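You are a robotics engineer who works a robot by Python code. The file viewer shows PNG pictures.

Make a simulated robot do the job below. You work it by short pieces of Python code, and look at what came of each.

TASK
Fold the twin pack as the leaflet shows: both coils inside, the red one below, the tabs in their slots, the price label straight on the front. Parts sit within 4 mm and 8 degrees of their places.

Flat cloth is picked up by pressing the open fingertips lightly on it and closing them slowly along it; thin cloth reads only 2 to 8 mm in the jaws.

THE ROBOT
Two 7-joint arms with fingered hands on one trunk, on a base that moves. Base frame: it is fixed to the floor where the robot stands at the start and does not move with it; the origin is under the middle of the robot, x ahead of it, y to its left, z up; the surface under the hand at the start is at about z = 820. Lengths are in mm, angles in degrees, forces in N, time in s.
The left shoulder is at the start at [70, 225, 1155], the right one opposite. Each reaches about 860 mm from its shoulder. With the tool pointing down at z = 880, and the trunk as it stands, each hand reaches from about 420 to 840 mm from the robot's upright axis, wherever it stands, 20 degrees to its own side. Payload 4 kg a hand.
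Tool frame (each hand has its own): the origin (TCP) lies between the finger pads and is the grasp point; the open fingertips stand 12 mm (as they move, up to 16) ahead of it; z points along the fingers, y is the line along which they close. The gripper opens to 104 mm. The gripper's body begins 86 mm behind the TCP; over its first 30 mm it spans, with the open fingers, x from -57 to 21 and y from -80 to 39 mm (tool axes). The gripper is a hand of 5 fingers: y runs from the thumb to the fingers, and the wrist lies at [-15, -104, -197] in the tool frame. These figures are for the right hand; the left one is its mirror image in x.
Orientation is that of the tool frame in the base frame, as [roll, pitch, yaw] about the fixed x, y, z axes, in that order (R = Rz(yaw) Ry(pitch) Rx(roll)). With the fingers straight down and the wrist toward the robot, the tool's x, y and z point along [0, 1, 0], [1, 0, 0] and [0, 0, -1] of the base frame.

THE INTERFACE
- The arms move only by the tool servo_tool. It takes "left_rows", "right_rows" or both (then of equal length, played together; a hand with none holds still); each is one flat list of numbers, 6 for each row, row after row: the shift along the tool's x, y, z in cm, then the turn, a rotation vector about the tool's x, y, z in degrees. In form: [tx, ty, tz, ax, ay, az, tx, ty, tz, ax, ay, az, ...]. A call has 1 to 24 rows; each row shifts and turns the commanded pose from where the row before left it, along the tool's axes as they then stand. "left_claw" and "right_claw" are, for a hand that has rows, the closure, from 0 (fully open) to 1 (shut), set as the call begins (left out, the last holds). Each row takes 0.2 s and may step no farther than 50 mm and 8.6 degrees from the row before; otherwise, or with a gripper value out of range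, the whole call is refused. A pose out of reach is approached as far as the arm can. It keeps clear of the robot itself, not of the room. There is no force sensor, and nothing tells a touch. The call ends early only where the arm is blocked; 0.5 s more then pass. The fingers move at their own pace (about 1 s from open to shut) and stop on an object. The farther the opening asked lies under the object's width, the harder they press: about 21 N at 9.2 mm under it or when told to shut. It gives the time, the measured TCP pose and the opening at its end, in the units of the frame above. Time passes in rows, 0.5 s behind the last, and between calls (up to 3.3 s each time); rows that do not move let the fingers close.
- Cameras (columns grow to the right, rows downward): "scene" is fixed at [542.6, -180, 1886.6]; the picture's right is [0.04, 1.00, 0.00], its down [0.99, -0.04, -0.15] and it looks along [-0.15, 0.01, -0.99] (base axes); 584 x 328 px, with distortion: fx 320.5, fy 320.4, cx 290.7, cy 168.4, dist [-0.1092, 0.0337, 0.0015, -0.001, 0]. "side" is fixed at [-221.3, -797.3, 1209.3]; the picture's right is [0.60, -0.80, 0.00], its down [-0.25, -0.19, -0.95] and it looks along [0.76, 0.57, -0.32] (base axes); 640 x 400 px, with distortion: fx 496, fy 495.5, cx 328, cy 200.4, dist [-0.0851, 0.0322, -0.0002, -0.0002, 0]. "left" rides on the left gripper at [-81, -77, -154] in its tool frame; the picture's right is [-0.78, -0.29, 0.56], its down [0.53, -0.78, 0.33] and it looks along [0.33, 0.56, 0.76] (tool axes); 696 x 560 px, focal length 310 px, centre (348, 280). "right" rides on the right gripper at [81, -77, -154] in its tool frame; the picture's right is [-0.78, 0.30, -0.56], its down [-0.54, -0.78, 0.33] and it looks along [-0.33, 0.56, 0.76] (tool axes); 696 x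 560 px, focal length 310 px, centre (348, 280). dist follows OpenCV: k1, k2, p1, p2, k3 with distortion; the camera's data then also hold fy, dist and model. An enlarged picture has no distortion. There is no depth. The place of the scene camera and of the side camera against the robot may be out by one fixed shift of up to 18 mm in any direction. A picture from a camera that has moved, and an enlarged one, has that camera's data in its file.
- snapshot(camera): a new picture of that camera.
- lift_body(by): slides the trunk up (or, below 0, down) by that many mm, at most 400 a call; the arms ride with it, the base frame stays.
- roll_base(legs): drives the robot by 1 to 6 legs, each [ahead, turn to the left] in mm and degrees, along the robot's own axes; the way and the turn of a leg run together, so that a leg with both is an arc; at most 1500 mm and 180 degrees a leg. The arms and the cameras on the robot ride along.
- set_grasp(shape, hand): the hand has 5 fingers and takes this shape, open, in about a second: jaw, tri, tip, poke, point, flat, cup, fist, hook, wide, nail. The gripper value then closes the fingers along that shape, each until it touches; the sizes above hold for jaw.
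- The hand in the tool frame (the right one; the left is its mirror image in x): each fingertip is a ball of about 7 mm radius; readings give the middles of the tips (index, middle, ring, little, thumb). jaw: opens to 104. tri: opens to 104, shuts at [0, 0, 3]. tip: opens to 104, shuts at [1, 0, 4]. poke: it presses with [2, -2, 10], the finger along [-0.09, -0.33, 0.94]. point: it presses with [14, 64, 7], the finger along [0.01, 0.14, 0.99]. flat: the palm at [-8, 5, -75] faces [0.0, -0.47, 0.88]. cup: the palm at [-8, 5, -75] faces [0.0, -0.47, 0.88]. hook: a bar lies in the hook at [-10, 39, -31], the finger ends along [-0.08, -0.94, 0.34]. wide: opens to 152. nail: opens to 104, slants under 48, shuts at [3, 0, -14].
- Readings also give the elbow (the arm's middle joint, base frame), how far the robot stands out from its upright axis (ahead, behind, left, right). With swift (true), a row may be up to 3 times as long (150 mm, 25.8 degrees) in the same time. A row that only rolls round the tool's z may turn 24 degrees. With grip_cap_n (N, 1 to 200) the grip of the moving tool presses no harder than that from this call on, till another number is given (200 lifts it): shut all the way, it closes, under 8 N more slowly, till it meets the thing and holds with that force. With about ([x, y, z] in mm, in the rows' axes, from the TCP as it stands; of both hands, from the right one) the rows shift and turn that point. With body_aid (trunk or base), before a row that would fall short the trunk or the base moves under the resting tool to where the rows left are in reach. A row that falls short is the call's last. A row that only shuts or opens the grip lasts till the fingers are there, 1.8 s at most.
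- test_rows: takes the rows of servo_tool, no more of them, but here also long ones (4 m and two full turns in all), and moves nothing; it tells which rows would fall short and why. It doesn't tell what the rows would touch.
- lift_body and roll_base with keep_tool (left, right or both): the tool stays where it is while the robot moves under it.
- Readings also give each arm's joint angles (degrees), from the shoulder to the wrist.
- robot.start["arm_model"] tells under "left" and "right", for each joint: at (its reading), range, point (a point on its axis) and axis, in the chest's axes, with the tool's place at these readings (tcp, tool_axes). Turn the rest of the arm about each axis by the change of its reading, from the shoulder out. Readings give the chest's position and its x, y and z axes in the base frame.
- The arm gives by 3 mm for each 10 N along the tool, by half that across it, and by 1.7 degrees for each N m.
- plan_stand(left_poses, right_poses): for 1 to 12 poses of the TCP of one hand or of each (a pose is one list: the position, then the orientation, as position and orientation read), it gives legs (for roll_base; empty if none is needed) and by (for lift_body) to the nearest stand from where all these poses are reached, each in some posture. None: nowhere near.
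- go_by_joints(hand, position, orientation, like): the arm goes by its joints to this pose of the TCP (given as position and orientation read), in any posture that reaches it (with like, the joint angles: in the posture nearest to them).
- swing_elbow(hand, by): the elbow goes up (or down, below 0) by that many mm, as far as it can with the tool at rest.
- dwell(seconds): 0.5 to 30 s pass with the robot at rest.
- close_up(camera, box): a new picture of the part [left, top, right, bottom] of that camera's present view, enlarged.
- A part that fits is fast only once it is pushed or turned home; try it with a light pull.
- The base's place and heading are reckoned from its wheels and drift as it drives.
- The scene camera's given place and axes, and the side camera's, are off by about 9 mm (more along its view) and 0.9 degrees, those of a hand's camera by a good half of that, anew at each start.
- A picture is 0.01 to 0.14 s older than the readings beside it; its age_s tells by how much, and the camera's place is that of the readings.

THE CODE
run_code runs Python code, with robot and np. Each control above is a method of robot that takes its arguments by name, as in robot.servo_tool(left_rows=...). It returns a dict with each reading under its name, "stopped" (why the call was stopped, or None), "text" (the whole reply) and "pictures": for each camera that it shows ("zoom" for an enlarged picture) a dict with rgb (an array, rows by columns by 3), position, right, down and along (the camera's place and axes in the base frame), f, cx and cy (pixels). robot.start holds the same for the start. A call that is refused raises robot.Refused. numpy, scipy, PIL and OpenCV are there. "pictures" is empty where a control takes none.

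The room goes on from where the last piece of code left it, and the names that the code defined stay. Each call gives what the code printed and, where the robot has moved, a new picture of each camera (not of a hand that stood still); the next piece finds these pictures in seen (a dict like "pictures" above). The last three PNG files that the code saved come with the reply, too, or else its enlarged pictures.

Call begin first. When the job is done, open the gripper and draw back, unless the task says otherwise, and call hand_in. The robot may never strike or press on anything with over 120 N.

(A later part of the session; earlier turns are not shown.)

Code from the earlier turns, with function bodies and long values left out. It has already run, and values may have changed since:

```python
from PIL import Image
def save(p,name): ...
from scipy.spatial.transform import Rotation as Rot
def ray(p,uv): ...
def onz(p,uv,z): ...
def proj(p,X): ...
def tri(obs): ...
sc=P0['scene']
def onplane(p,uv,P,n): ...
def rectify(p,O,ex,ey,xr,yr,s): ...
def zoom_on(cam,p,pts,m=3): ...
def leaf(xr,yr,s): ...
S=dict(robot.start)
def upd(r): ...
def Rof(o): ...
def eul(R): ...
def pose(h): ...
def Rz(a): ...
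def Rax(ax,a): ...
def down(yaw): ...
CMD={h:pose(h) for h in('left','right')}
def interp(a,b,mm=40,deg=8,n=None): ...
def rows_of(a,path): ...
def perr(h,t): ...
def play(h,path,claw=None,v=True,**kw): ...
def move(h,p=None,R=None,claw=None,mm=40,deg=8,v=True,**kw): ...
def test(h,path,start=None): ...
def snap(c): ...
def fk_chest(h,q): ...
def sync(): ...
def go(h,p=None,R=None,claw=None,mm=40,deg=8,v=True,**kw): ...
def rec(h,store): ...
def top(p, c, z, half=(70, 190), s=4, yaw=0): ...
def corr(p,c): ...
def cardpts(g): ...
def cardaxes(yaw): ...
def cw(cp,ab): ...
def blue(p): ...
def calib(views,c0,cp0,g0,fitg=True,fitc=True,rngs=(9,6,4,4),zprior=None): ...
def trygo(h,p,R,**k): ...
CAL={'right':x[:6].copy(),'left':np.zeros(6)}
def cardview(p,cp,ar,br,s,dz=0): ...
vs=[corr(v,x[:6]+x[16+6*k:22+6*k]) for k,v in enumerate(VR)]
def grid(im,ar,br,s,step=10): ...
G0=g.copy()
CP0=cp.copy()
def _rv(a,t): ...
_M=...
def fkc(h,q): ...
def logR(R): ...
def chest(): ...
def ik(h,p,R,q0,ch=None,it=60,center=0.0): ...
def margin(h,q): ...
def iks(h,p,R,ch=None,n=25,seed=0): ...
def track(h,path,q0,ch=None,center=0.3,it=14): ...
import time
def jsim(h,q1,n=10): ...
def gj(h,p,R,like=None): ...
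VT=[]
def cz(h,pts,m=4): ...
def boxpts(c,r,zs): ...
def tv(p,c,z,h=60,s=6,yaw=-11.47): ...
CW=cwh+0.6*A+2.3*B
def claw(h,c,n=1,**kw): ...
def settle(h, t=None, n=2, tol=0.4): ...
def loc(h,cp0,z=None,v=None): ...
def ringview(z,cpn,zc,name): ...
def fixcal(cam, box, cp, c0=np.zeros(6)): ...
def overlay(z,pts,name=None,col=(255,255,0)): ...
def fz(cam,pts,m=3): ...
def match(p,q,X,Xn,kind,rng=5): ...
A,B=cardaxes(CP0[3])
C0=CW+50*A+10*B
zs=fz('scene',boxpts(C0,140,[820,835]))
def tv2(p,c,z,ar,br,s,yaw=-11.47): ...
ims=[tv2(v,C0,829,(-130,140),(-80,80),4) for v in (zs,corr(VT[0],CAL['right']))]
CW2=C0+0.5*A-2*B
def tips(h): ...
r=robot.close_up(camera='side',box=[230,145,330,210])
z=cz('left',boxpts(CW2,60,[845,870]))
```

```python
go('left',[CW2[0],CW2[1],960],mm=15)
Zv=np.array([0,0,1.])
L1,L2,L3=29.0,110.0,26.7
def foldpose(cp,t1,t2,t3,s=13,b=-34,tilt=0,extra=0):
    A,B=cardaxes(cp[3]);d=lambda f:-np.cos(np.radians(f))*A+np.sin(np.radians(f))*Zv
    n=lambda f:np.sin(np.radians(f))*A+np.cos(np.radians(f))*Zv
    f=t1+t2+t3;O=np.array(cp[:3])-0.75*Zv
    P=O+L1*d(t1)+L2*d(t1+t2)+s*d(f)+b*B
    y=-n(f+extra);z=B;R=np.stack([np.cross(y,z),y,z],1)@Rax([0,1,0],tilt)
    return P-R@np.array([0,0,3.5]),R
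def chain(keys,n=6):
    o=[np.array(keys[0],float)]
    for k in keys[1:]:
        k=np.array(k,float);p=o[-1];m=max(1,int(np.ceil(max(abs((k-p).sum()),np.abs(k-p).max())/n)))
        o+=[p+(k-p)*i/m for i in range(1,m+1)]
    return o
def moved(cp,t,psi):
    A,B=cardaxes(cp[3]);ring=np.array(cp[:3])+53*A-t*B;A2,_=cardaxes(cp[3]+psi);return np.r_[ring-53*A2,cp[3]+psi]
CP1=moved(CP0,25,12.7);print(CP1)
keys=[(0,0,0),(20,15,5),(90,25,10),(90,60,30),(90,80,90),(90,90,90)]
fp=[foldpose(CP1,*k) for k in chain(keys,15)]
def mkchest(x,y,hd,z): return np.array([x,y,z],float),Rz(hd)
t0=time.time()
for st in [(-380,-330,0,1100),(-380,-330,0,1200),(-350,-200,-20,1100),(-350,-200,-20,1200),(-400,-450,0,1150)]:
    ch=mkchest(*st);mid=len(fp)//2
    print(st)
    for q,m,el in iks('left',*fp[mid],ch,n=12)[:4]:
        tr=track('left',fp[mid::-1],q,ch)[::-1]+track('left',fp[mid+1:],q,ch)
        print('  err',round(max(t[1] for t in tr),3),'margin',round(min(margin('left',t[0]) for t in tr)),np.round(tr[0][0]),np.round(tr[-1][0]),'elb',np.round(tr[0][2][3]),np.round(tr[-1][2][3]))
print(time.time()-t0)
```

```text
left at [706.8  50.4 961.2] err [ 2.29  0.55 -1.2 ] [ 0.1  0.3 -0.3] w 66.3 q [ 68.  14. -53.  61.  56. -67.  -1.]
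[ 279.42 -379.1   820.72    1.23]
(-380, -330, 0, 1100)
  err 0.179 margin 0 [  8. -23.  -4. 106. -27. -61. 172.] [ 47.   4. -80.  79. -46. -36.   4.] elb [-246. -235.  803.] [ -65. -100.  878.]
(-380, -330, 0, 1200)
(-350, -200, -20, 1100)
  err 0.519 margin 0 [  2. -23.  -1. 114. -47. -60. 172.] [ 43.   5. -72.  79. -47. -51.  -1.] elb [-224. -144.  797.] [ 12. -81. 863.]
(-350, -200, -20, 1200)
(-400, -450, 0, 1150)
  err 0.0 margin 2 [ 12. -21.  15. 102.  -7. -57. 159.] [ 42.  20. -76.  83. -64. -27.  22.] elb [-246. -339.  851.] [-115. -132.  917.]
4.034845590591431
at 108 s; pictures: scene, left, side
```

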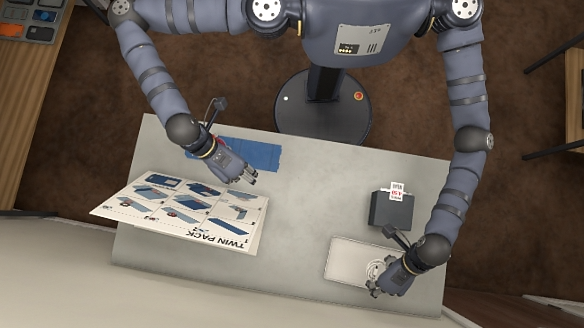

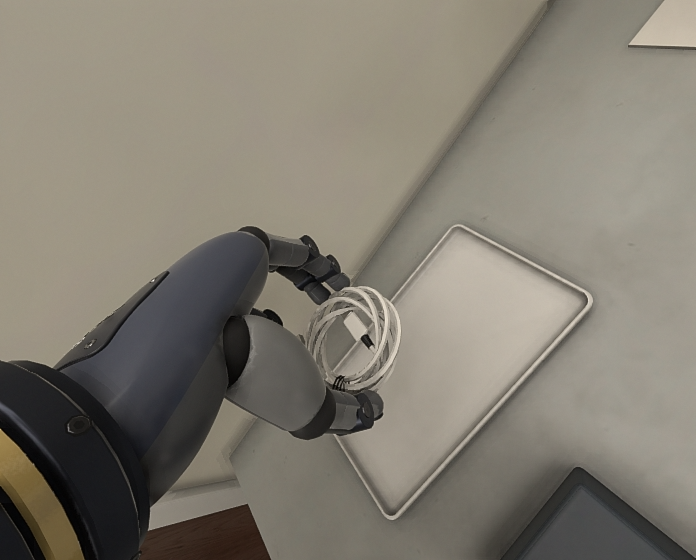

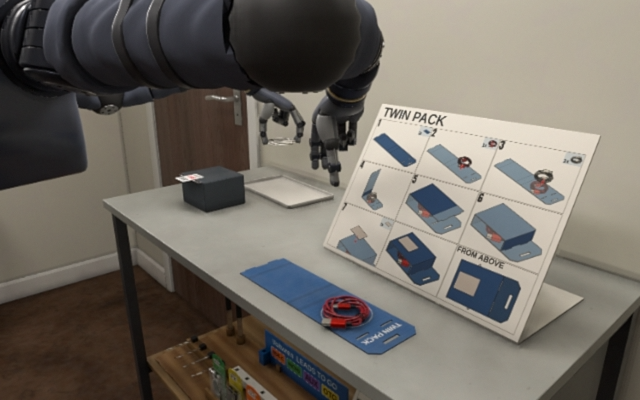

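```python
def _wrap(a): return (a+180)%360-180
def _dav(Rm,axes):
    a1,a2,a3=axes;a2=a2-a1*(a1@a2);a2/=np.linalg.norm(a2);a3=a3-a2*(a2@a3);a3/=np.linalg.norm(a3)
    # R=R(a1,t1)R(a2,t2)R(a3,t3), vectorised, two branches
    v=Rm@a3;c=np.clip(v@a1,-1,1);g=np.arctan2(np.cross(a1,a3)@a2,a1@a3);out=[]
    for sg in(1,-1):
        t2=sg*np.arccos(c)-g
        R2=Rot.from_rotvec(t2[:,None]*a2).as_matrix();u=R2@a3
        t1=np.arctan2(np.cross(u,v)@a1,(u*v).sum(1)-(u@a1)*(v@a1))
        R3=(Rot.from_rotvec(t1[:,None]*a1).as_matrix()@R2).transpose(0,2,1)@Rm
        w=R3@a2;t3=np.arctan2(np.cross(a2,w)@a3,w@a2)
        out.append(np.degrees(np.stack([t1,t2,t3],1)))
    return out
_T={}
for h in('left','right'):
    Pt,Ax,at,rg,tcp,Rt=_M[h];qs=np.linspace(2,144,143)
    Ws=np.array([_rv(Ax[3],np.radians(q-at[3]))@(Pt[5]-Pt[3])+Pt[3]-Pt[1] for q in qs]);_T[h]=(qs,np.linalg.norm(Ws,axis=1))
PSI=np.arange(-180,180,6.)
def aik(h,p,R,ch):
    c,Rc=ch;p=Rc.T@(np.array(p)-c);R=Rc.T@R;Pt,Ax,at,rg,tcp,Rt=_M[h]
    W=p+R@(Rt.T@(Pt[5]-tcp));sw=W-Pt[1];D=np.linalg.norm(sw);qs,Ds=_T[h];k=Ds.argmax()
    if D>Ds.max()-1 or D<Ds[-1]:return None
    q4=np.interp(-D,-Ds[k:],qs[k:]);R4=_rv(Ax[3],np.radians(q4-at[3]))
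    w0=R4@(Pt[5]-Pt[3])+Pt[3]-Pt[1];w0/=np.linalg.norm(w0);e0=Pt[3]-Pt[1];n0=e0-w0*(e0@w0);n0/=np.linalg.norm(n0)
    u=sw/D;dn=-Zv+u*u[2];dn/=np.linalg.norm(dn);sd_=np.cross(u,dn)*(1 if h=='left' else -1)
    ps=np.radians(PSI);n=np.cos(ps)[:,None]*dn+np.sin(ps)[:,None]*sd_
    Rs=np.stack([np.tile(u,(len(ps),1)),n,np.cross(u,n)],2)@np.stack([w0,n0,np.cross(w0,n0)],0)
    Rw=(Rs@R4).transpose(0,2,1)@R@Rt.T
    sh=_dav(Rs,Ax[:3]);wr=_dav(Rw,Ax[4:])
    Q=np.array([np.concatenate([_wrap(s+at[:3]),np.full((len(ps),1),q4),_wrap(w+at[4:])],1) for s in sh for w in wr])
    return Q,(Rs@e0+Pt[1])@Rc.T+c,Rc@W+c
def margs(h,Q): rg=_M[h][3];return np.minimum(Q-rg[:,0],rg[:,1]-Q).min(-1)
r_=aik('left',*pose('left'),chest());Q=r_[0];d=np.abs(Q-S['left_joint angles']).max(-1);i=np.unravel_index(d.argmin(),d.shape);print(Q[i],S['left_joint angles'],PSI[i[1]],r_[1][i[1]],S['left_elbow'])
def bestpath(h,path,ch,psr=(0,110),dq=40):
    sol=[aik(h,p,R,ch) for p,R in path]
    if any(s is None for s in sol):return None
    ok=(PSI>=psr[0])&(PSI<=psr[1]);best=None;bk=[]
    Qs=[s[0][:,ok].reshape(-1,7) for s in sol];El=[np.tile(s[1][ok],(4,1)) for s in sol];ps=np.tile(PSI[ok],4)
    V=margs(h,Qs[0])
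    for k in range(1,len(Qs)):
        D=np.abs(Qs[k][:,None]-Qs[k-1][None]).max(-1);dp=np.abs(ps[:,None]-ps[None])
        M=np.where((D<dq)&(dp<=12),V[None]-dp*1e-3,-999);j=M.argmax(1);bk.append(j);V=np.minimum(M.max(1),margs(h,Qs[k]))
    i=V.argmax();m=V[i];idx=[i]
    for j in bk[::-1]:i=j[i];idx.append(i)
    idx=idx[::-1];return m,np.array([Qs[k][i] for k,i in enumerate(idx)]),np.array([El[k][i] for k,i in enumerate(idx)]),ps[idx]
fp=[foldpose(CP1,*k) for k in chain(keys,10)]
for st in [(-380,-330,0,1100),(-380,-330,0,1200),(-350,-200,-20,1100),(-350,-200,-20,1200),(-400,-450,0,1150),(-400,-450,0,1050),(-450,-380,-10,1100),(-420,-250,-25,1100),(-300,-330,-20,1150),(-450,-380,-25,1100)]:
    b=bestpath('left',fp,mkchest(*st))
    print(st,None if b is None else (round(b[0]),np.round(b[1][[0,len(fp)//2,-1]]).tolist(),b[3][[0,len(fp)//2,-1]]))
```

```text
[ 68.16  14.21 -54.19  61.07  56.53 -66.36  -0.91] [67.9, 13.9, -53.3, 61.0, 56.0, -66.9, -1.4] 54.0 [ 375.1   289.76 1095.66] [376.7, 289.2, 1093.7]
(-380, -330, 0, 1100) (3, [[13.0, -5.0, -21.0, 106.0, 160.0, 71.0, 21.0], [49.0, -19.0, -76.0, 53.0, 109.0, 99.0, -38.0], [57.0, 5.0, -93.0, 79.0, 137.0, 43.0, -164.0]], array([ 0., 48., 72.]))
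(-380, -330, 0, 1200) None
(-350, -200, -20, 1100) (4, [[8.0, -3.0, -23.0, 113.0, 145.0, 81.0, 37.0], [52.0, -19.0, -72.0, 44.0, 110.0, 110.0, -40.0], [57.0, 7.0, -91.0, 80.0, 142.0, 61.0, -168.0]], array([ 0., 48., 72.]))
(-350, -200, -20, 1200) None
(-400, -450, 0, 1150) (-12, [[10.0, -1.0, -3.0, 102.0, 176.0, 59.0, 5.0], [22.0, -16.0, -34.0, 68.0, 65.0, 67.0, -32.0], [15.0, -2.0, -28.0, 83.0, -124.0, 10.0, 40.0]], array([0., 0., 6.]))
(-400, -450, 0, 1050) (-12, [[18.0, -1.0, -3.0, 112.0, 176.0, 77.0, 4.0], [24.0, -17.0, -34.0, 82.0, 73.0, 61.0, -50.0], [18.0, -3.0, -27.0, 97.0, 23.0, -25.0, -105.0]], array([0., 0., 6.]))
(-450, -380, -10, 1100) (-5, [[16.0, -0.0, -1.0, 103.0, 169.0, 68.0, 12.0], [32.0, -18.0, -26.0, 62.0, 67.0, 69.0, -38.0], [21.0, -3.0, -23.0, 82.0, 14.0, -13.0, -99.0]], array([0., 0., 6.]))
(-420, -250, -25, 1100) (9, [[10.0, -1.0, -4.0, 112.0, 155.0, 75.0, 27.0], [38.0, -14.0, -34.0, 56.0, 76.0, 88.0, -42.0], [62.0, 22.0, -95.0, 83.0, 143.0, 57.0, -159.0]], array([ 0., 12., 84.]))
(-300, -330, -20, 1150) (9, [[-16.0, 2.0, -8.0, 128.0, 155.0, 65.0, 30.0], [13.0, -11.0, -40.0, 82.0, 65.0, 87.0, -46.0], [51.0, 26.0, -100.0, 101.0, 132.0, 70.0, -162.0]], array([ 0.,  0., 78.]))
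(-450, -380, -25, 1100) (-9, [[7.0, 2.0, 18.0, 115.0, 173.0, 70.0, 8.0], [23.0, -7.0, -16.0, 81.0, 69.0, 68.0, -45.0], [11.0, 4.0, -8.0, 96.0, 13.0, -17.0, -97.0]], array([0., 0., 6.]))
at 108 s; pictures: none, as the robot has not moved
```

```python
import itertools
t0=time.time();res=[]
ks=chain([(0,0,0),(20,15,5),(90,25,10),(90,60,30),(90,80,90),(90,90,90)],12)
for tilt in(-20,0,20):
    fp=[foldpose(CP1,*k,tilt=tilt) for k in ks]
    for sx,sy,hd,z in itertools.product((-230,-310),(-350,-230,-100),(-30,-5),(950,1080,1200)):
        # sx,sy: left shoulder place
        c=np.array([sx,sy,0])-Rz(hd)@np.array([70,225,0])
        b=bestpath('left',fp,mkchest(c[0],c[1],hd,z),psr=(-12,110),dq=50)
        if b is not None and b[0]>-5:res.append((round(b[0]),tilt,sx,sy,hd,z,np.round(c[:2]).tolist(),np.round(b[1][[0,len(fp)//2,-1]]).astype(int).tolist(),b[3][[0,len(fp)//2,-1]].tolist()))
res.sort(key=lambda r:-r[0])
for r_ in res[:30]:print(r_)
print(time.time()-t0, foldpose(CP1,90,90,90,tilt=20)[1][:,2])
```

```text
(32, 20, -310, -350, -30, 1200, [-483.0, -510.0], [[4, 12, 51, 89, 41, -61, 134], [18, 11, -14, 82, -88, -82, 128], [11, 37, -35, 67, -130, -44, 71]], [6.0, 18.0, 66.0])
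(28, 20, -310, -350, -5, 1200, [-399.0, -568.0], [[7, 14, 22, 89, 43, -58, 138], [23, 6, -43, 82, -84, -86, 128], [27, 29, -63, 67, -130, -44, 71]], [12.0, 24.0, 66.0])
(25, 20, -310, -350, -30, 1080, [-483.0, -510.0], [[15, 13, 57, 104, 32, -84, 139], [22, 4, -4, 97, -90, -71, 106], [1, 35, -10, 93, -137, -18, 70]], [-6.0, 6.0, 48.0])
(23, 20, -310, -350, -5, 1080, [-399.0, -568.0], [[16, 9, 29, 104, 35, -81, 143], [27, 2, -36, 97, -82, -80, 107], [18, 31, -40, 93, -137, -18, 70]], [0.0, 18.0, 48.0])
(23, 20, -310, -230, -30, 1200, [-483.0, -390.0], [[5, 4, 38, 97, 26, -56, 148], [33, 2, -26, 61, -89, -92, 131], [19, 21, -32, 59, -138, -38, 66]], [0.0, 18.0, 42.0])
(22, -20, -310, -100, -30, 1080, [-483.0, -260.0], [[24, 0, 0, 97, 141, 83, 43], [38, -1, -27, 56, 66, 74, -22], [30, 0, -11, 85, -1, -41, -71]], [0.0, 18.0, 6.0])
(22, 20, -310, -230, -30, 1080, [-483.0, -390.0], [[17, 1, 44, 112, 18, -80, 148], [35, 0, -20, 78, -91, -86, 111], [13, 21, -17, 86, -129, -14, 49]], [-12.0, 12.0, 30.0])
(19, 20, -230, -230, -30, 1200, [-403.0, -390.0], [[-9, -1, 37, 111, 28, -55, 151], [20, -3, -23, 78, -99, -92, 125], [5, 17, -24, 76, -142, -34, 58]], [6.0, 6.0, 30.0])
(18, -20, -230, -230, -5, 1200, [-319.0, -448.0], [[-5, -4, -8, 108, 146, 59, 37], [9, -2, -38, 74, 50, 72, -8], [11, 15, -41, 102, -4, -27, -55]], [-6.0, 6.0, 24.0])
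(18, -20, -310, -230, -30, 950, [-483.0, -390.0], [[33, 0, 21, 114, 146, 92, 10], [28, -1, -2, 95, 68, 40, -41], [33, 4, 6, 109, 15, -69, -87]], [-12.0, 0.0, 0.0])
(18, -20, -310, -230, -30, 1200, [-483.0, -390.0], [[12, -5, 25, 93, 145, 54, 31], [22, -4, 3, 56, 34, 67, 6], [15, 21, -16, 87, 8, -22, -60]], [-12.0, -6.0, 30.0])
(18, 20, -230, -350, -30, 1200, [-403.0, -510.0], [[-11, 8, 51, 104, 47, -59, 138], [10, 16, -24, 96, -86, -93, 123], [-6, 32, -21, 83, -140, -39, 67]], [18.0, 24.0, 54.0])
(18, 20, -230, -350, -5, 1200, [-319.0, -568.0], [[-7, 12, 26, 104, 47, -59, 138], [15, 11, -49, 96, -86, -93, 123], [10, 31, -50, 83, -140, -39, 67]], [18.0, 24.0, 54.0])
(17, -20, -230, -230, -30, 1200, [-403.0, -390.0], [[-3, -5, 17, 108, 146, 59, 37], [8, -5, -4, 74, 38, 67, -2], [3, 18, -15, 102, -4, -27, -55]], [-6.0, -6.0, 24.0])
(17, -20, -230, -100, -30, 1200, [-403.0, -260.0], [[7, 4, -11, 97, 138, 77, 63], [30, -4, -35, 46, 64, 90, -12], [14, -4, -14, 85, -16, -27, -62]], [6.0, 18.0, 0.0])
(17, -20, -310, -230, -5, 1200, [-399.0, -448.0], [[9, -5, -4, 93, 147, 56, 35], [23, -5, -36, 56, 52, 73, -1], [23, 13, -41, 87, 8, -22, -61]], [-6.0, 12.0, 30.0])
(16, -20, -230, -100, -30, 1080, [-403.0, -260.0], [[14, 3, -10, 112, 141, 93, 48], [25, -6, -24, 74, 57, 71, -30], [20, -5, -14, 100, -10, -47, -69]], [6.0, 6.0, 0.0])
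(16, -20, -310, -230, -30, 1080, [-483.0, -390.0], [[19, -4, 24, 108, 148, 73, 20], [20, -5, 3, 81, 43, 49, -12], [20, 20, -10, 102, 15, -43, -68]], [-12.0, -6.0, 24.0])
(15, -20, -230, -230, -30, 1080, [-403.0, -390.0], [[5, -4, 17, 123, 149, 79, 25], [8, -6, -4, 96, 47, 51, -21], [8, 5, -2, 117, 10, -51, -80]], [-6.0, -6.0, 6.0])
(15, -20, -230, -230, -5, 1080, [-319.0, -448.0], [[3, -6, -8, 123, 149, 79, 25], [8, -5, -33, 96, 53, 54, -24], [10, 1, -27, 117, 10, -51, -80]], [-6.0, 0.0, 6.0])
(15, 0, -230, -350, -30, 1200, [-403.0, -510.0], [[-4, -5, 50, 110, 19, -54, 156], [-1, -4, 4, 94, -123, -57, 154], [-12, 27, -7, 99, -124, -8, 59]], [0.0, -6.0, 42.0])
(15, 0, -230, -350, -5, 1200, [-319.0, -568.0], [[-3, -7, 29, 110, 19, -56, 151], [-3, -3, -21, 94, -123, -57, 154], [1, 30, -35, 99, -124, -8, 59]], [-6.0, -6.0, 42.0])
(15, 0, -310, -350, -30, 1080, [-483.0, -510.0], [[17, 4, 52, 110, 9, -75, 157], [15, -7, 13, 99, -116, -40, 137], [1, 25, 5, 104, -139, 17, 75]], [-12.0, -12.0, 30.0])
(15, 0, -310, -350, -5, 1080, [-399.0, -568.0], [[17, -4, 28, 110, 9, -75, 157], [13, -5, -19, 99, -105, -49, 132], [12, 22, -22, 104, -139, 17, 75]], [-12.0, 0.0, 30.0])
(15, 20, -230, -230, -5, 1200, [-319.0, -448.0], [[-7, -2, 16, 111, 28, -58, 146], [23, -6, -56, 78, -90, -100, 124], [12, 14, -50, 76, -142, -34, 58]], [0.0, 18.0, 30.0])
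(15, 20, -310, -230, -5, 1080, [-399.0, -448.0], [[14, -2, 17, 112, 20, -78, 152], [41, -6, -53, 78, -78, -98, 113], [21, 13, -42, 86, -129, -14, 49]], [-6.0, 30.0, 30.0])
(14, -20, -310, -230, -5, 950, [-399.0, -448.0], [[31, -9, -3, 114, 150, 95, 14], [27, -8, -28, 95, 73, 45, -44], [34, -5, -19, 109, 16, -68, -82]], [-6.0, 6.0, 6.0])
(14, -20, -310, -230, -5, 1080, [-399.0, -448.0], [[16, -7, -4, 108, 150, 75, 24], [20, -6, -30, 81, 56, 55, -19], [26, 10, -33, 102, 15, -43, -69]], [-6.0, 6.0, 24.0])
(14, 0, -310, -350, -30, 1200, [-483.0, -510.0], [[11, -1, 54, 96, 14, -54, 150], [11, 1, 5, 80, -120, -57, 157], [1, 33, -13, 85, -134, -10, 77]], [-12.0, 0.0, 48.0])
(14, 0, -310, -350, -5, 1200, [-399.0, -568.0], [[10, -5, 30, 96, 14, -54, 150], [10, -4, -19, 80, -120, -57, 157], [16, 29, -42, 85, -134, -10, 77]], [-12.0, 0.0, 48.0])
11.500846862792969 [0.94 0.02 0.34]
at 108 s; pictures: none, as the robot has not moved
```

```python
CP1=moved(CP0,35,10);print(CP1)
def holdpose(cp,a=134,b=18,lean=35,dz=0):
    A,B=cardaxes(cp[3]);R=Rax(B,lean)@down(cp[3])
    return np.array(cp[:3])+a*A+b*B+(7+dz)*Zv-R@np.array([0,0,3.5]),R
print(holdpose(CP1)[1][:,2])
t0=time.time();res=[]
ks=chain([(0,0,15),(20,15,15),(90,25,15),(90,60,30),(90,80,95),(90,90,95)],12)
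for tilt in(-15,0,10):
    fp=[foldpose(CP1,*k,tilt=tilt) for k in ks]
    for sx,sy,hd,z in itertools.product((-270,-330),(-480,-400,-320,-240),(-10,),(1130,1200,1270)):
        c=np.array([sx,sy,0])-Rz(hd)@np.array([70,225,0]);ch=mkchest(c[0],c[1],hd,z)
        b=bestpath('left',fp,ch,psr=(0,110),dq=45)
        rr=aik('right',*holdpose(CP1),ch)
        if b is not None and b[0]>-5:res.append((round(b[0]),tilt,sx,sy,hd,z,np.round(c[:2]).tolist(),None if rr is None else round(margs('right',rr[0]).max()),np.round(b[1][[0,len(fp)//2,-1]]).astype(int).tolist(),b[3][[0,len(fp)//2,-1]].tolist(),round(np.abs(b[1][:,5]).min())))
res.sort(key=lambda r:-r[0])
for r_ in res[:30]:print(r_)
```

```text
[ 272.12 -377.12  820.72   -1.47]
[ 0.01  0.57 -0.82]
(34, 10, -330, -480, -10, 1130, [-438.0, -689.0], None, [[15, 20, 38, 87, 31, -65, 131], [10, 22, -18, 97, -92, -56, 131], [26, 59, -58, 88, -125, -31, 85]], [6.0, 30.0, 90.0], 31)
(32, 10, -330, -400, -10, 1130, [-438.0, -609.0], 2, [[15, 10, 34, 96, 21, -66, 136], [13, 11, -21, 93, -100, -57, 127], [22, 48, -49, 91, -122, -20, 72]], [0.0, 18.0, 72.0], 20)
(30, 10, -330, -400, -10, 1200, [-438.0, -609.0], None, [[10, 12, 30, 87, 25, -53, 136], [12, 10, -23, 81, -108, -61, 141], [25, 43, -59, 77, -127, -32, 78]], [6.0, 18.0, 78.0], 32)
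(29, 10, -270, -480, -10, 1200, [-378.0, -689.0], -4, [[0, 19, 37, 89, 40, -54, 129], [-1, 21, -19, 96, -102, -62, 142], [11, 55, -51, 86, -132, -38, 83]], [18.0, 30.0, 90.0], 38)
(27, -15, -270, -240, -10, 1270, [-378.0, -449.0], 33, [[0, 4, -7, 88, 136, 48, 43], [21, 5, -50, 53, 61, 82, -11], [12, 17, -38, 85, -11, -11, -52]], [6.0, 30.0, 30.0], 4)
(27, 10, -270, -400, -10, 1200, [-378.0, -609.0], 16, [[-1, 11, 31, 99, 28, -54, 138], [2, 8, -20, 93, -112, -61, 138], [11, 45, -47, 89, -130, -28, 72]], [12.0, 12.0, 72.0], 28)
(27, 10, -330, -480, -10, 1200, [-438.0, -689.0], None, [[11, 21, 34, 77, 36, -53, 128], [11, 23, -25, 85, -97, -64, 144], [25, 51, -61, 74, -133, -39, 90]], [12.0, 36.0, 90.0], 39)
(25, -15, -330, -240, -10, 1270, [-438.0, -449.0], None, [[10, 3, -5, 76, 137, 45, 43], [36, 2, -68, 34, 82, 89, -3], [45, 27, -85, 72, 123, 24, -145]], [6.0, 54.0, 78.0], 17)
(25, 0, -270, -480, -10, 1130, [-378.0, -689.0], 4, [[5, 12, 41, 102, 24, -63, 140], [-3, 23, -11, 106, -104, -49, 146], [-2, 58, -25, 105, -137, -11, 94]], [6.0, 30.0, 78.0], 11)
(25, 10, -330, -320, -10, 1130, [-438.0, -529.0], 20, [[12, 5, 23, 102, 12, -65, 147], [18, 2, -27, 86, -105, -62, 125], [17, 31, -37, 90, -132, -8, 67]], [0.0, 12.0, 48.0], 8)
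(24, 0, -330, -480, -10, 1130, [-438.0, -689.0], None, [[16, 13, 39, 91, 20, -60, 139], [8, 26, -18, 94, -100, -52, 147], [21, 60, -47, 94, -129, -16, 93]], [0.0, 36.0, 84.0], 16)
(24, 10, -330, -320, -10, 1200, [-438.0, -529.0], 11, [[9, 4, 24, 93, 14, -53, 144], [17, 1, -28, 73, -111, -67, 138], [20, 30, -46, 76, -139, -21, 76]], [0.0, 12.0, 54.0], 21)
(23, 0, -270, -400, -10, 1130, [-378.0, -609.0], 20, [[5, 3, 34, 110, 13, -63, 147], [0, 9, -15, 103, -114, -47, 141], [0, 41, -22, 108, -136, 3, 80]], [0.0, 12.0, 54.0], 3)
(23, 10, -270, -320, -10, 1200, [-378.0, -529.0], 28, [[-2, 4, 23, 105, 16, -54, 147], [7, 1, -28, 85, -115, -67, 135], [8, 30, -39, 88, -139, -19, 68]], [6.0, 6.0, 48.0], 19)
(22, -15, -270, -240, -10, 1200, [-378.0, -449.0], 39, [[0, 0, -3, 101, 142, 55, 28], [10, -1, -28, 73, 42, 62, -14], [13, 19, -36, 97, 1, -23, -63]], [0.0, 6.0, 30.0], 3)
(22, 0, -330, -400, -10, 1130, [-438.0, -609.0], 2, [[13, 7, 30, 99, 10, -60, 150], [9, 4, -8, 92, -122, -41, 149], [15, 44, -33, 96, -142, -1, 92]], [0.0, 6.0, 60.0], 1)
(22, 10, -270, -480, -10, 1130, [-378.0, -689.0], 4, [[4, 18, 41, 98, 36, -67, 133], [7, 36, -32, 108, -83, -73, 129], [3, 59, -36, 99, -132, -26, 83]], [12.0, 48.0, 84.0], 26)
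(21, -15, -330, -240, -10, 1200, [-438.0, -449.0], 24, [[10, 0, -1, 89, 143, 52, 27], [21, -1, -28, 60, 45, 64, -9], [23, 19, -39, 86, 9, -19, -64]], [0.0, 12.0, 36.0], 3)
(20, 10, -270, -400, -10, 1130, [-378.0, -609.0], 20, [[4, 9, 35, 108, 25, -68, 139], [9, 21, -33, 104, -92, -70, 122], [2, 43, -29, 102, -140, -13, 79]], [6.0, 30.0, 60.0], 13)
(20, 10, -270, -320, -10, 1130, [-378.0, -529.0], 32, [[3, 2, 26, 114, 14, -68, 145], [13, 9, -36, 97, -100, -71, 119], [6, 30, -31, 101, -121, -6, 50]], [0.0, 18.0, 42.0], 6)
(18, -15, -330, -320, -10, 1270, [-438.0, -529.0], None, [[9, 2, 11, 77, 146, 35, 24], [18, -3, -8, 47, 22, 68, 12], [10, 0, 1, 77, -114, 31, 25]], [0.0, 0.0, 0.0], 31)
(18, 10, -270, -400, -10, 1270, [-378.0, -609.0], 7, [[-3, 13, 26, 87, 33, -41, 136], [3, 7, -21, 78, -119, -67, 151], [13, 37, -51, 72, -141, -38, 81]], [18.0, 12.0, 72.0], 38)
(17, -15, -270, -320, -10, 1270, [-378.0, -529.0], 22, [[-3, 8, 3, 89, 147, 41, 34], [8, 4, -22, 63, 37, 69, 2], [0, 8, -10, 89, -118, 23, 38]], [12.0, 12.0, 12.0], 23)
(17, -15, -270, -240, -10, 1130, [-378.0, -449.0], 42, [[3, 0, -3, 111, 147, 65, 19], [8, -3, -23, 87, 42, 49, -21], [16, 20, -35, 107, 7, -35, -66]], [0.0, 0.0, 30.0], 1)
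(17, 10, -270, -320, -10, 1270, [-378.0, -529.0], 22, [[-3, 3, 22, 93, 18, -41, 143], [7, -3, -23, 70, -125, -70, 149], [13, 27, -49, 71, -142, -32, 74]], [6.0, 0.0, 54.0], 32)
(16, -15, -330, -240, -10, 1130, [-438.0, -449.0], 31, [[12, 0, -1, 99, 148, 62, 19], [17, -6, -18, 75, 38, 49, -14], [23, 17, -32, 96, 17, -31, -75]], [0.0, 0.0, 30.0], 3)
(16, 10, -330, -400, -10, 1270, [-438.0, -609.0], None, [[8, 14, 25, 75, 31, -40, 133], [14, 7, -24, 65, -115, -68, 154], [23, 33, -55, 59, -145, -40, 90]], [12.0, 18.0, 72.0], 40)
(16, 10, -330, -320, -10, 1270, [-438.0, -529.0], None, [[8, 4, 24, 81, 17, -41, 139], [18, -3, -23, 56, -122, -71, 153], [24, 25, -55, 58, -142, -35, 81]], [0.0, 6.0, 60.0], 35)
(15, 0, -270, -400, -10, 1200, [-378.0, -609.0], 16, [[2, 1, 34, 101, 15, -50, 143], [0, 8, -15, 91, -124, -54, 155], [3, 41, -32, 96, -143, -10, 85]], [0.0, 12.0, 60.0], 10)
(15, 10, -270, -480, -10, 1270, [-378.0, -689.0], None, [[-3, 24, 27, 77, 48, -39, 128], [0, 15, -17, 81, -115, -63, 156], [10, 44, -48, 69, -147, -44, 92]], [30.0, 24.0, 84.0], 38)
at 108 s; pictures: none, as the robot has not moved
```

```python
print('desk foot',onz(vs[4],(290,78),0),onz(vs[4],(262,75),0),'side table leg',onz(vs[4],(420,154),0))
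for uv in((60,0),(35,100),(8,208)):print('bench',onz(sc,uv,800),onz(sc,uv,700))
print('legs',onz(sc,(525,72),0),onz(sc,(523,157),0))
go('left',[620,90,1020],down(-37),mm=25)
go('left',[500,140,1040],down(-37),mm=25)
print(S['left_elbow'],S['right_elbow'],S['stands out'],S['left_gripper_width'])
```

```text
desk foot [-863.29  633.72    0.  ] [-863.35  464.71    0.  ] side table leg [-336.   1424.68    0.  ]
bench [ -344.3  -1076.89   800.  ] [ -425.93 -1159.43   700.  ]
bench [   79.81 -1131.14   800.  ] [   37.22 -1218.68   700.  ]
bench [  484.24 -1198.74   800.  ] [  478.87 -1292.5    700.  ]
legs [-331.58 1420.58    0.  ] [ 242.81 1304.46    0.  ]
left at [ 618.1   90.1 1020.6] err [ 1.9 -0.1 -0.6] [ 0.16  0.38 -0.3 ] w 66.3 q [ 64.  28. -49.  91.  58. -80.  11.]
left at [ 497.2  141.5 1041.5] err [ 2.8 -1.5 -1.5] [ 0.22  0.46 -0.2 ] w 66.0 q [ 58.  45. -44. 120.  64. -85.  23.]
[279.2, 451.2, 1086.5] [62.2, -554.1, 1211.1] [565.0, 270.0, 528.0, 622.0] 66.0
at 111 s; pictures: scene, left, side
```

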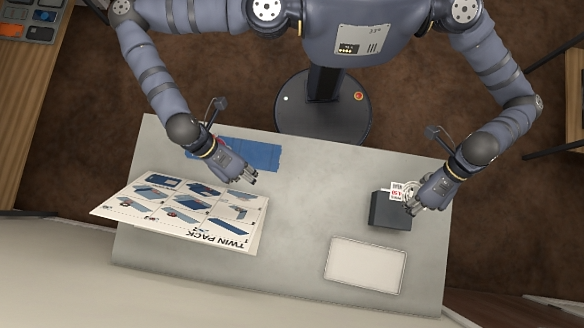

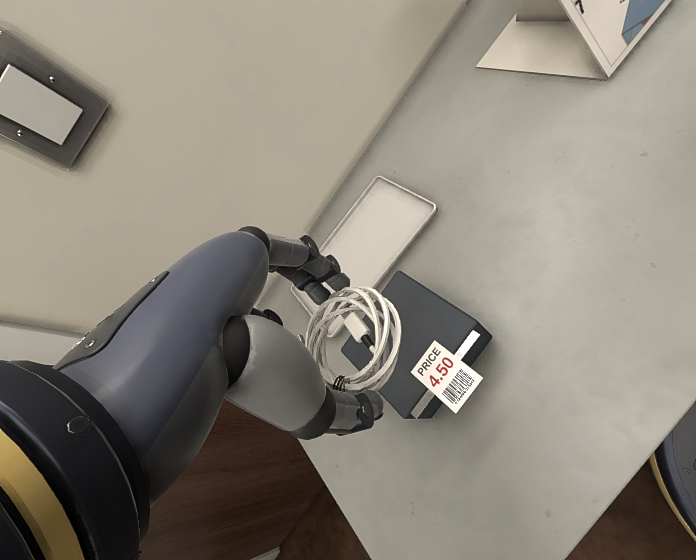

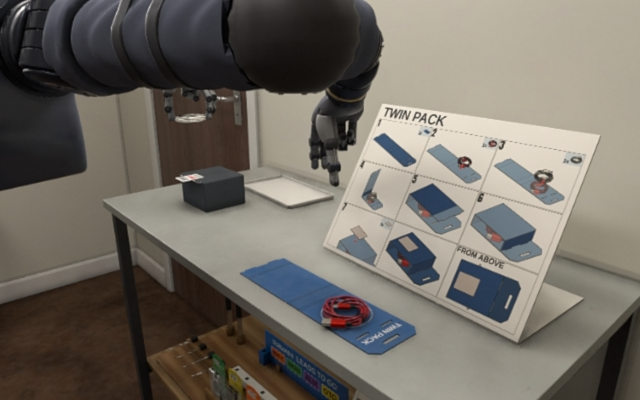

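```python
go('right',[330,-370,1020],down(45),mm=30)
r=upd(robot.roll_base(legs=[[0,-35]]));sync();print(r['text'])
```

```text
right at [ 330.9 -371.2 1020.2] err [-0.9  1.2 -0.2] [-0.42  0.14  0.  ] w 87.2 q [ 74. 112. -74. 131. 114. -54. -33.]
t: 114.5
left_position: [488.3, -168.2, 1040.6]
left_orientation: [180.0, -0.3, 17.7]
left_gripper_width: 66.0
left_shape: tri
left_fingertips: [[-8.8, 40.9, 4.1], [9.2, 41.0, 3.8], [25.3, -5.3, -64.7], [35.9, -4.8, -69.9], [-0.4, -39.8, 3.2]]
left_joint angles: [59.1, 45.1, -44.1, 120.0, 65.4, -86.0, 22.7]
left_elbow: [493.0, 205.3, 1089.6]
right_position: [58.6, -493.2, 1021.1]
right_orientation: [179.8, -0.2, 100.0]
right_gripper_width: 87.2
right_shape: tri
right_fingertips: [[9.3, 50.6, 3.8], [-9.7, 51.3, 3.9], [-25.1, -6.4, -55.4], [-36.0, -8.0, -61.0], [-0.1, -52.2, 3.0]]
right_joint angles: [73.6, 112.4, -74.1, 130.8, 114.4, -53.8, -32.6]
right_elbow: [-334.9, -418.7, 1233.3]
trunk travel left (down, up): [-694.0, 246.0]
robot x, y, heading: [-2.9, -1.2, -34.9]
stands out: [565.0, 270.0, 527.0, 602.0]
chest position: [0.1, -0.8, 1198.0]
chest axes: [[0.8202, -0.572, -0.0002], [0.572, 0.8202, -0.0004], [0.0004, 0.0002, 1.0]]
at 115 s; pictures: scene, right, left, side
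```

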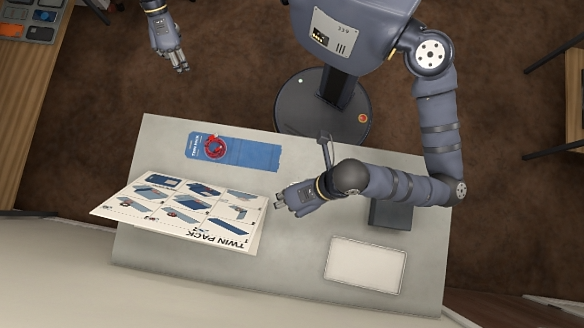

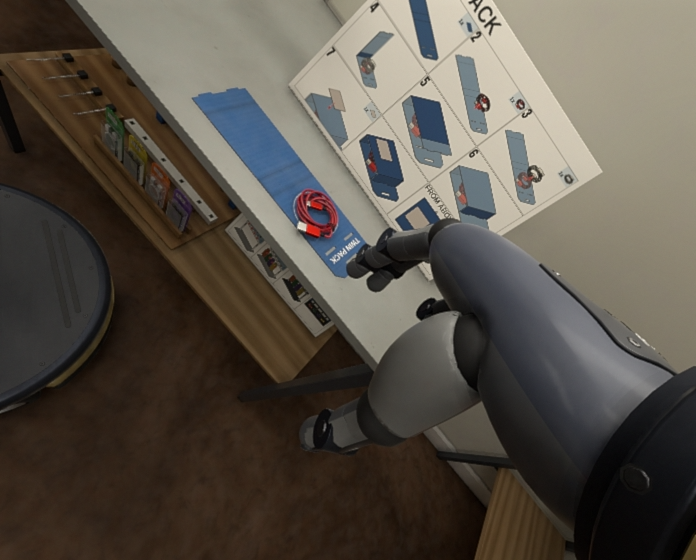

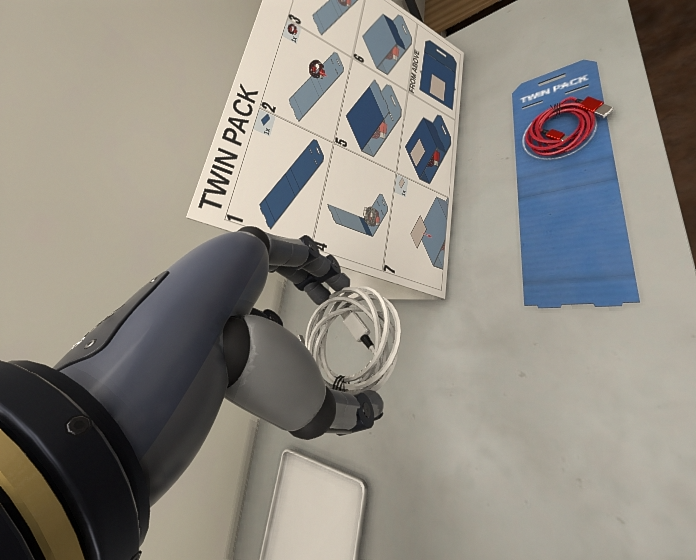

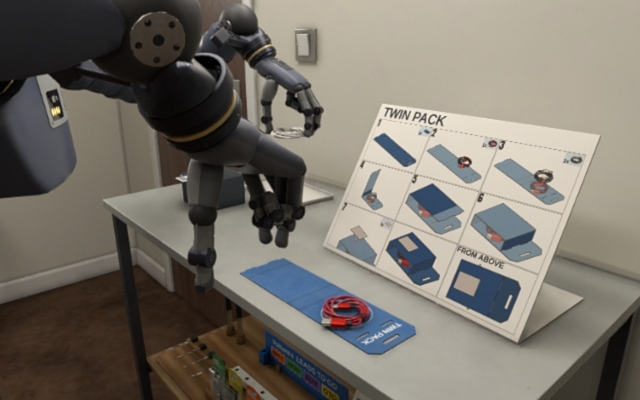

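```python
VL=[];rec('left',VL)
print('right cam:',loc('right',CP0))
go('right',[-60,-520,1020],down(0),mm=30)
for P,yaw in [([420,-290,930],-72),([380,-340,900],-100),([370,-380,900],-60),([340,-380,900],-25),([330,-430,900],-50)]:
    if trygo('left',P,down(yaw),mm=25,deg=5): rec('left',VL)
x,s=calib(VL,np.zeros(6),CP0,G0,fitg=False,zprior=(820.72,0.2),rngs=(14,9,6,4,4))
print(x[:6],x[6:10]);print(x[16:].reshape(-1,6));print(np.sqrt(np.diag(np.linalg.inv(s.jac.T@s.jac)))[:10])
```

```text
n [49] rms px 0.14647046455933363
right cam: [ 315.7  -382.37  820.7   -11.31]
right at [ -59.  -520.  1019.5] err [-1.   0.   0.5] [-0.1  0.2 -0.1] w 87.2 q [ 78. 132. -83. 126. 124. -57. -51.]
left at [ 419.9 -291.2  928.8] err [0.1 1.2 1.2] [-0.22  0.35  0.1 ] w 65.9 q [ 52.  24. -60. 109.  41. -79.  31.]
left at [ 380.7 -341.   899. ] err [-0.7  1.   1. ] [-0.08  0.12 -0.3 ] w 65.9 q [ 55.  18. -64.  96.  56. -68.   1.]
left at [ 371.5 -381.9  897.8] err [-1.5  1.9  2.2] [-0.19  0.12 -0.2 ] w 65.9 q [ 52.   6. -66.  94.  24. -83.  46.]
left at [ 340.  -382.2  898.3] err [0.  2.2 1.7] [ 0.04  0.09 -0.  ] w 65.9 q [  57.   -5.  -75.   89.   17. -104.   85.]
left at [ 330.9 -432.2  899.8] err [-0.9  2.2  0.2] [-0.05  0.22 -0.1 ] w 65.9 q [ 70.  -4. -87.  83.  35. -80.  73.]
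n [65, 65, 63, 55, 58, 41] rms px 0.08143627018926342
[ 0.35 -3.27 -3.31 -0.28  0.44 -0.12] [ 317.89 -384.69  820.71  -11.67]
[[-0.14 -0.31 -0.03  0.14 -0.03 -0.08]
 [ 0.3   0.09 -0.18 -0.05  0.12 -0.05]
 [-0.06 -0.05  0.03  0.04 -0.01  0.03]
 [-0.04  0.28  0.64 -0.01 -0.01  0.05]
 [-0.05 -0.35 -0.07 -0.01 -0.02  0.06]
 [ 0.05  0.22 -0.16 -0.12  0.01 -0.02]]
[0.78 0.85 0.49 0.13 0.11 0.16 0.68 0.73 0.2  0.19]
at 125 s; pictures: scene, right, left, side
```

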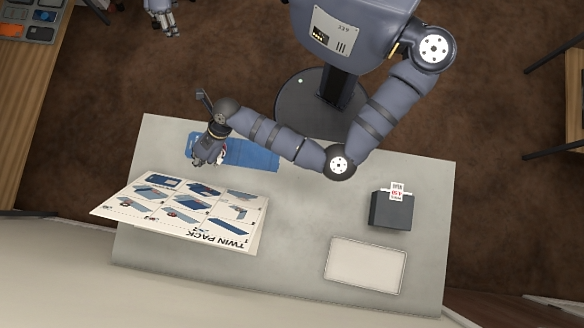

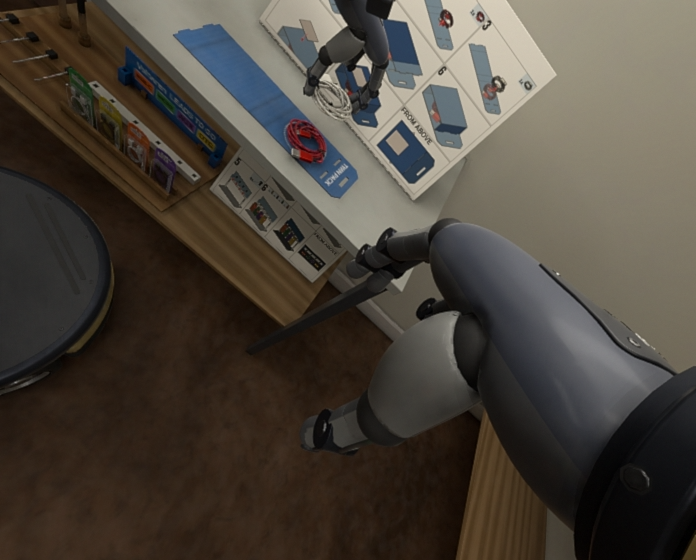

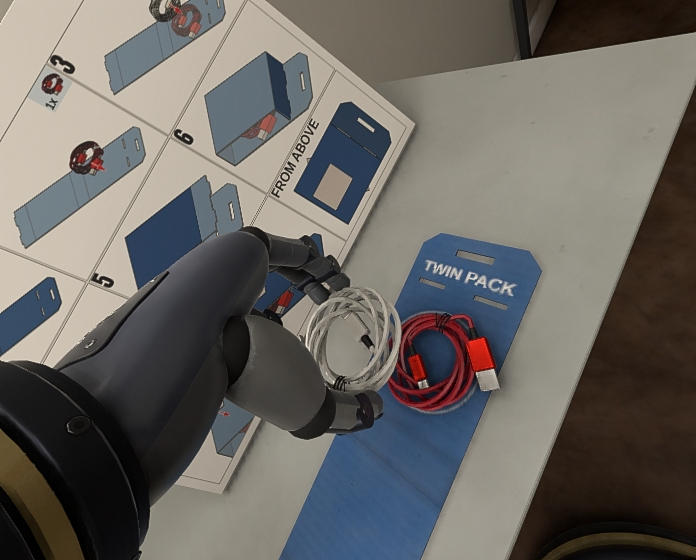

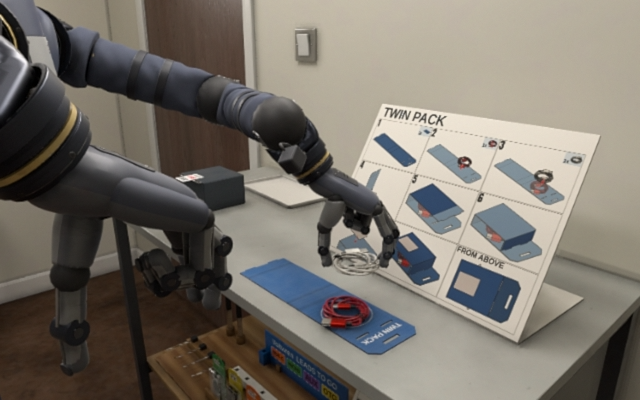

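```python
CAL['left']=x[:6].copy();CPL=x[6:10].copy();RING=cw(CPL,[53,0])[0]
P=RING-down(-71)@np.array([0,0.8,0])
go('left',[P[0]-1,P[1]+1.5,885],down(-71),mm=15,deg=5)
go('left',[P[0]-1,P[1]+1.5,856],mm=8)
cpn=loc('left',CPL);print(cpn)
z=cz('left',boxpts(RING,58,[820,860]));ringview(z,cpn,pose('left')[0][2]-8,'a.png')
z2=fz('side',boxpts(RING,60,[820,860]));save(z2,'b.png')
z1=fz('scene',boxpts(RING,70,[820,835]));ringview(z1,CP0,pose('left')[0][2]-6,'c.png')
```

```text
left at [ 306.8 -436.   883.7] err [-0.89  1.67  1.3 ] [-0.03  0.09 -0.2 ] w 65.9 q [ 70.  -1. -89.  84.  40. -66.  56.]
left at [ 307.  -435.4  854. ] err [-1.09  1.07  2.  ] [-0.03  0.09 -0.3 ] w 65.9 q [ 68.  -1. -91.  82.  38. -63.  57.]
n [36] rms px 0.12468131741569821
[ 318.02 -385.79  820.73  -11.75]
at 127 s; pictures: scene, left, side, a.png, b.png, c.png
```

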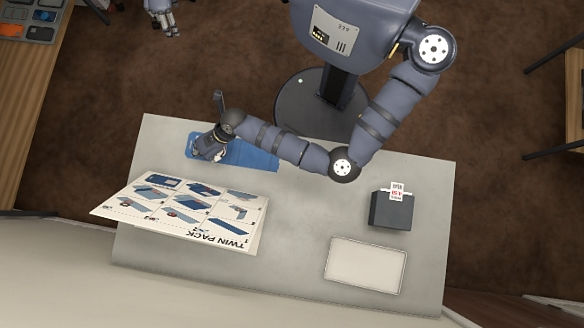

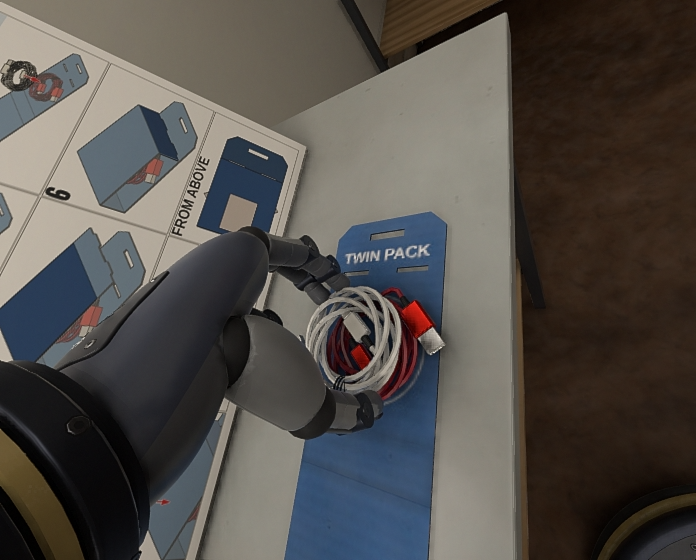

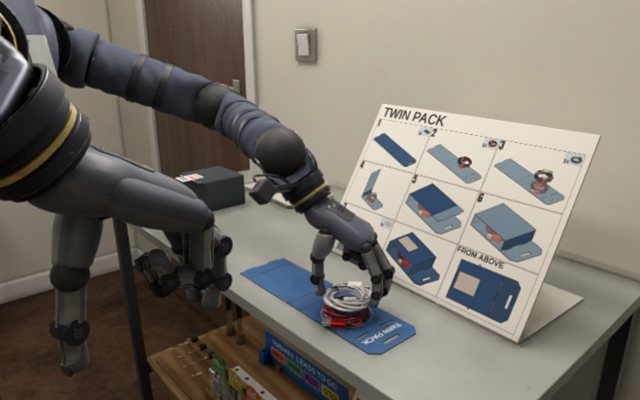

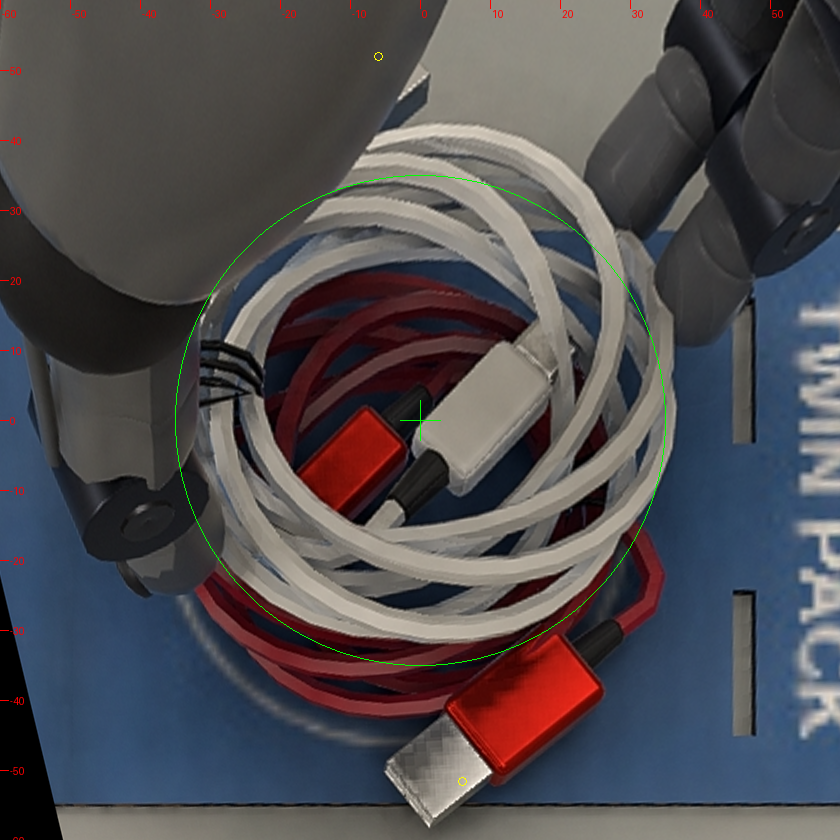

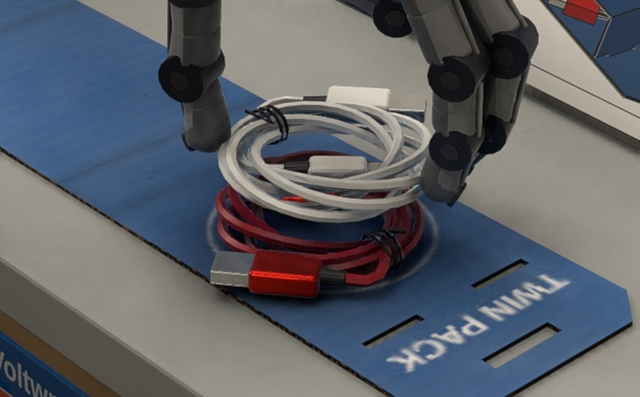

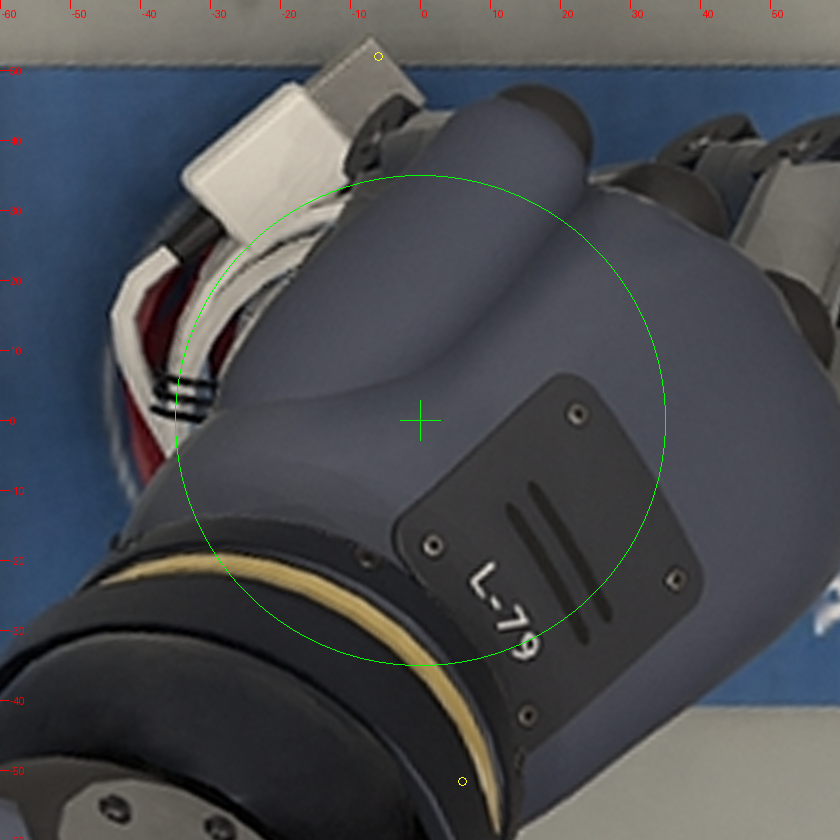

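```python
P=CMD['left'][0]+0.6*A-1.8*B
go('left',[P[0],P[1],852],mm=2)
z2=fz('side',boxpts(RING,55,[820,855]));save(z2,'a.png')
go('left',[P[0],P[1],849.5],mm=1.5)
z2=fz('side',boxpts(RING,55,[820,855]));save(z2,'b.png');print(S['left_fingertips'])
z1=fz('scene',boxpts(RING,70,[820,835]));ringview(z1,CP0,pose('left')[0][2]-6,'c.png')
```

```text
left at [ 305.6 -435.2  849.7] err [-1.57  0.64  2.3 ] [-0.03  0.09 -0.3 ] w 65.9 q [ 67.  -2. -92.  81.  37. -63.  57.]
left at [ 305.5 -436.3  848.8] err [-1.47  1.74  0.7 ] [-0.03  0.09 -0.3 ] w 65.9 q [ 67.  -2. -92.  81.  37. -62.  57.]
[[-8.8, 40.9, 4.1], [9.2, 41.0, 3.8], [25.3, -5.3, -64.7], [35.9, -4.8, -69.9], [-0.4, -39.8, 3.2]]
at 129 s; pictures: scene, left, side, a.png, b.png, c.png
```

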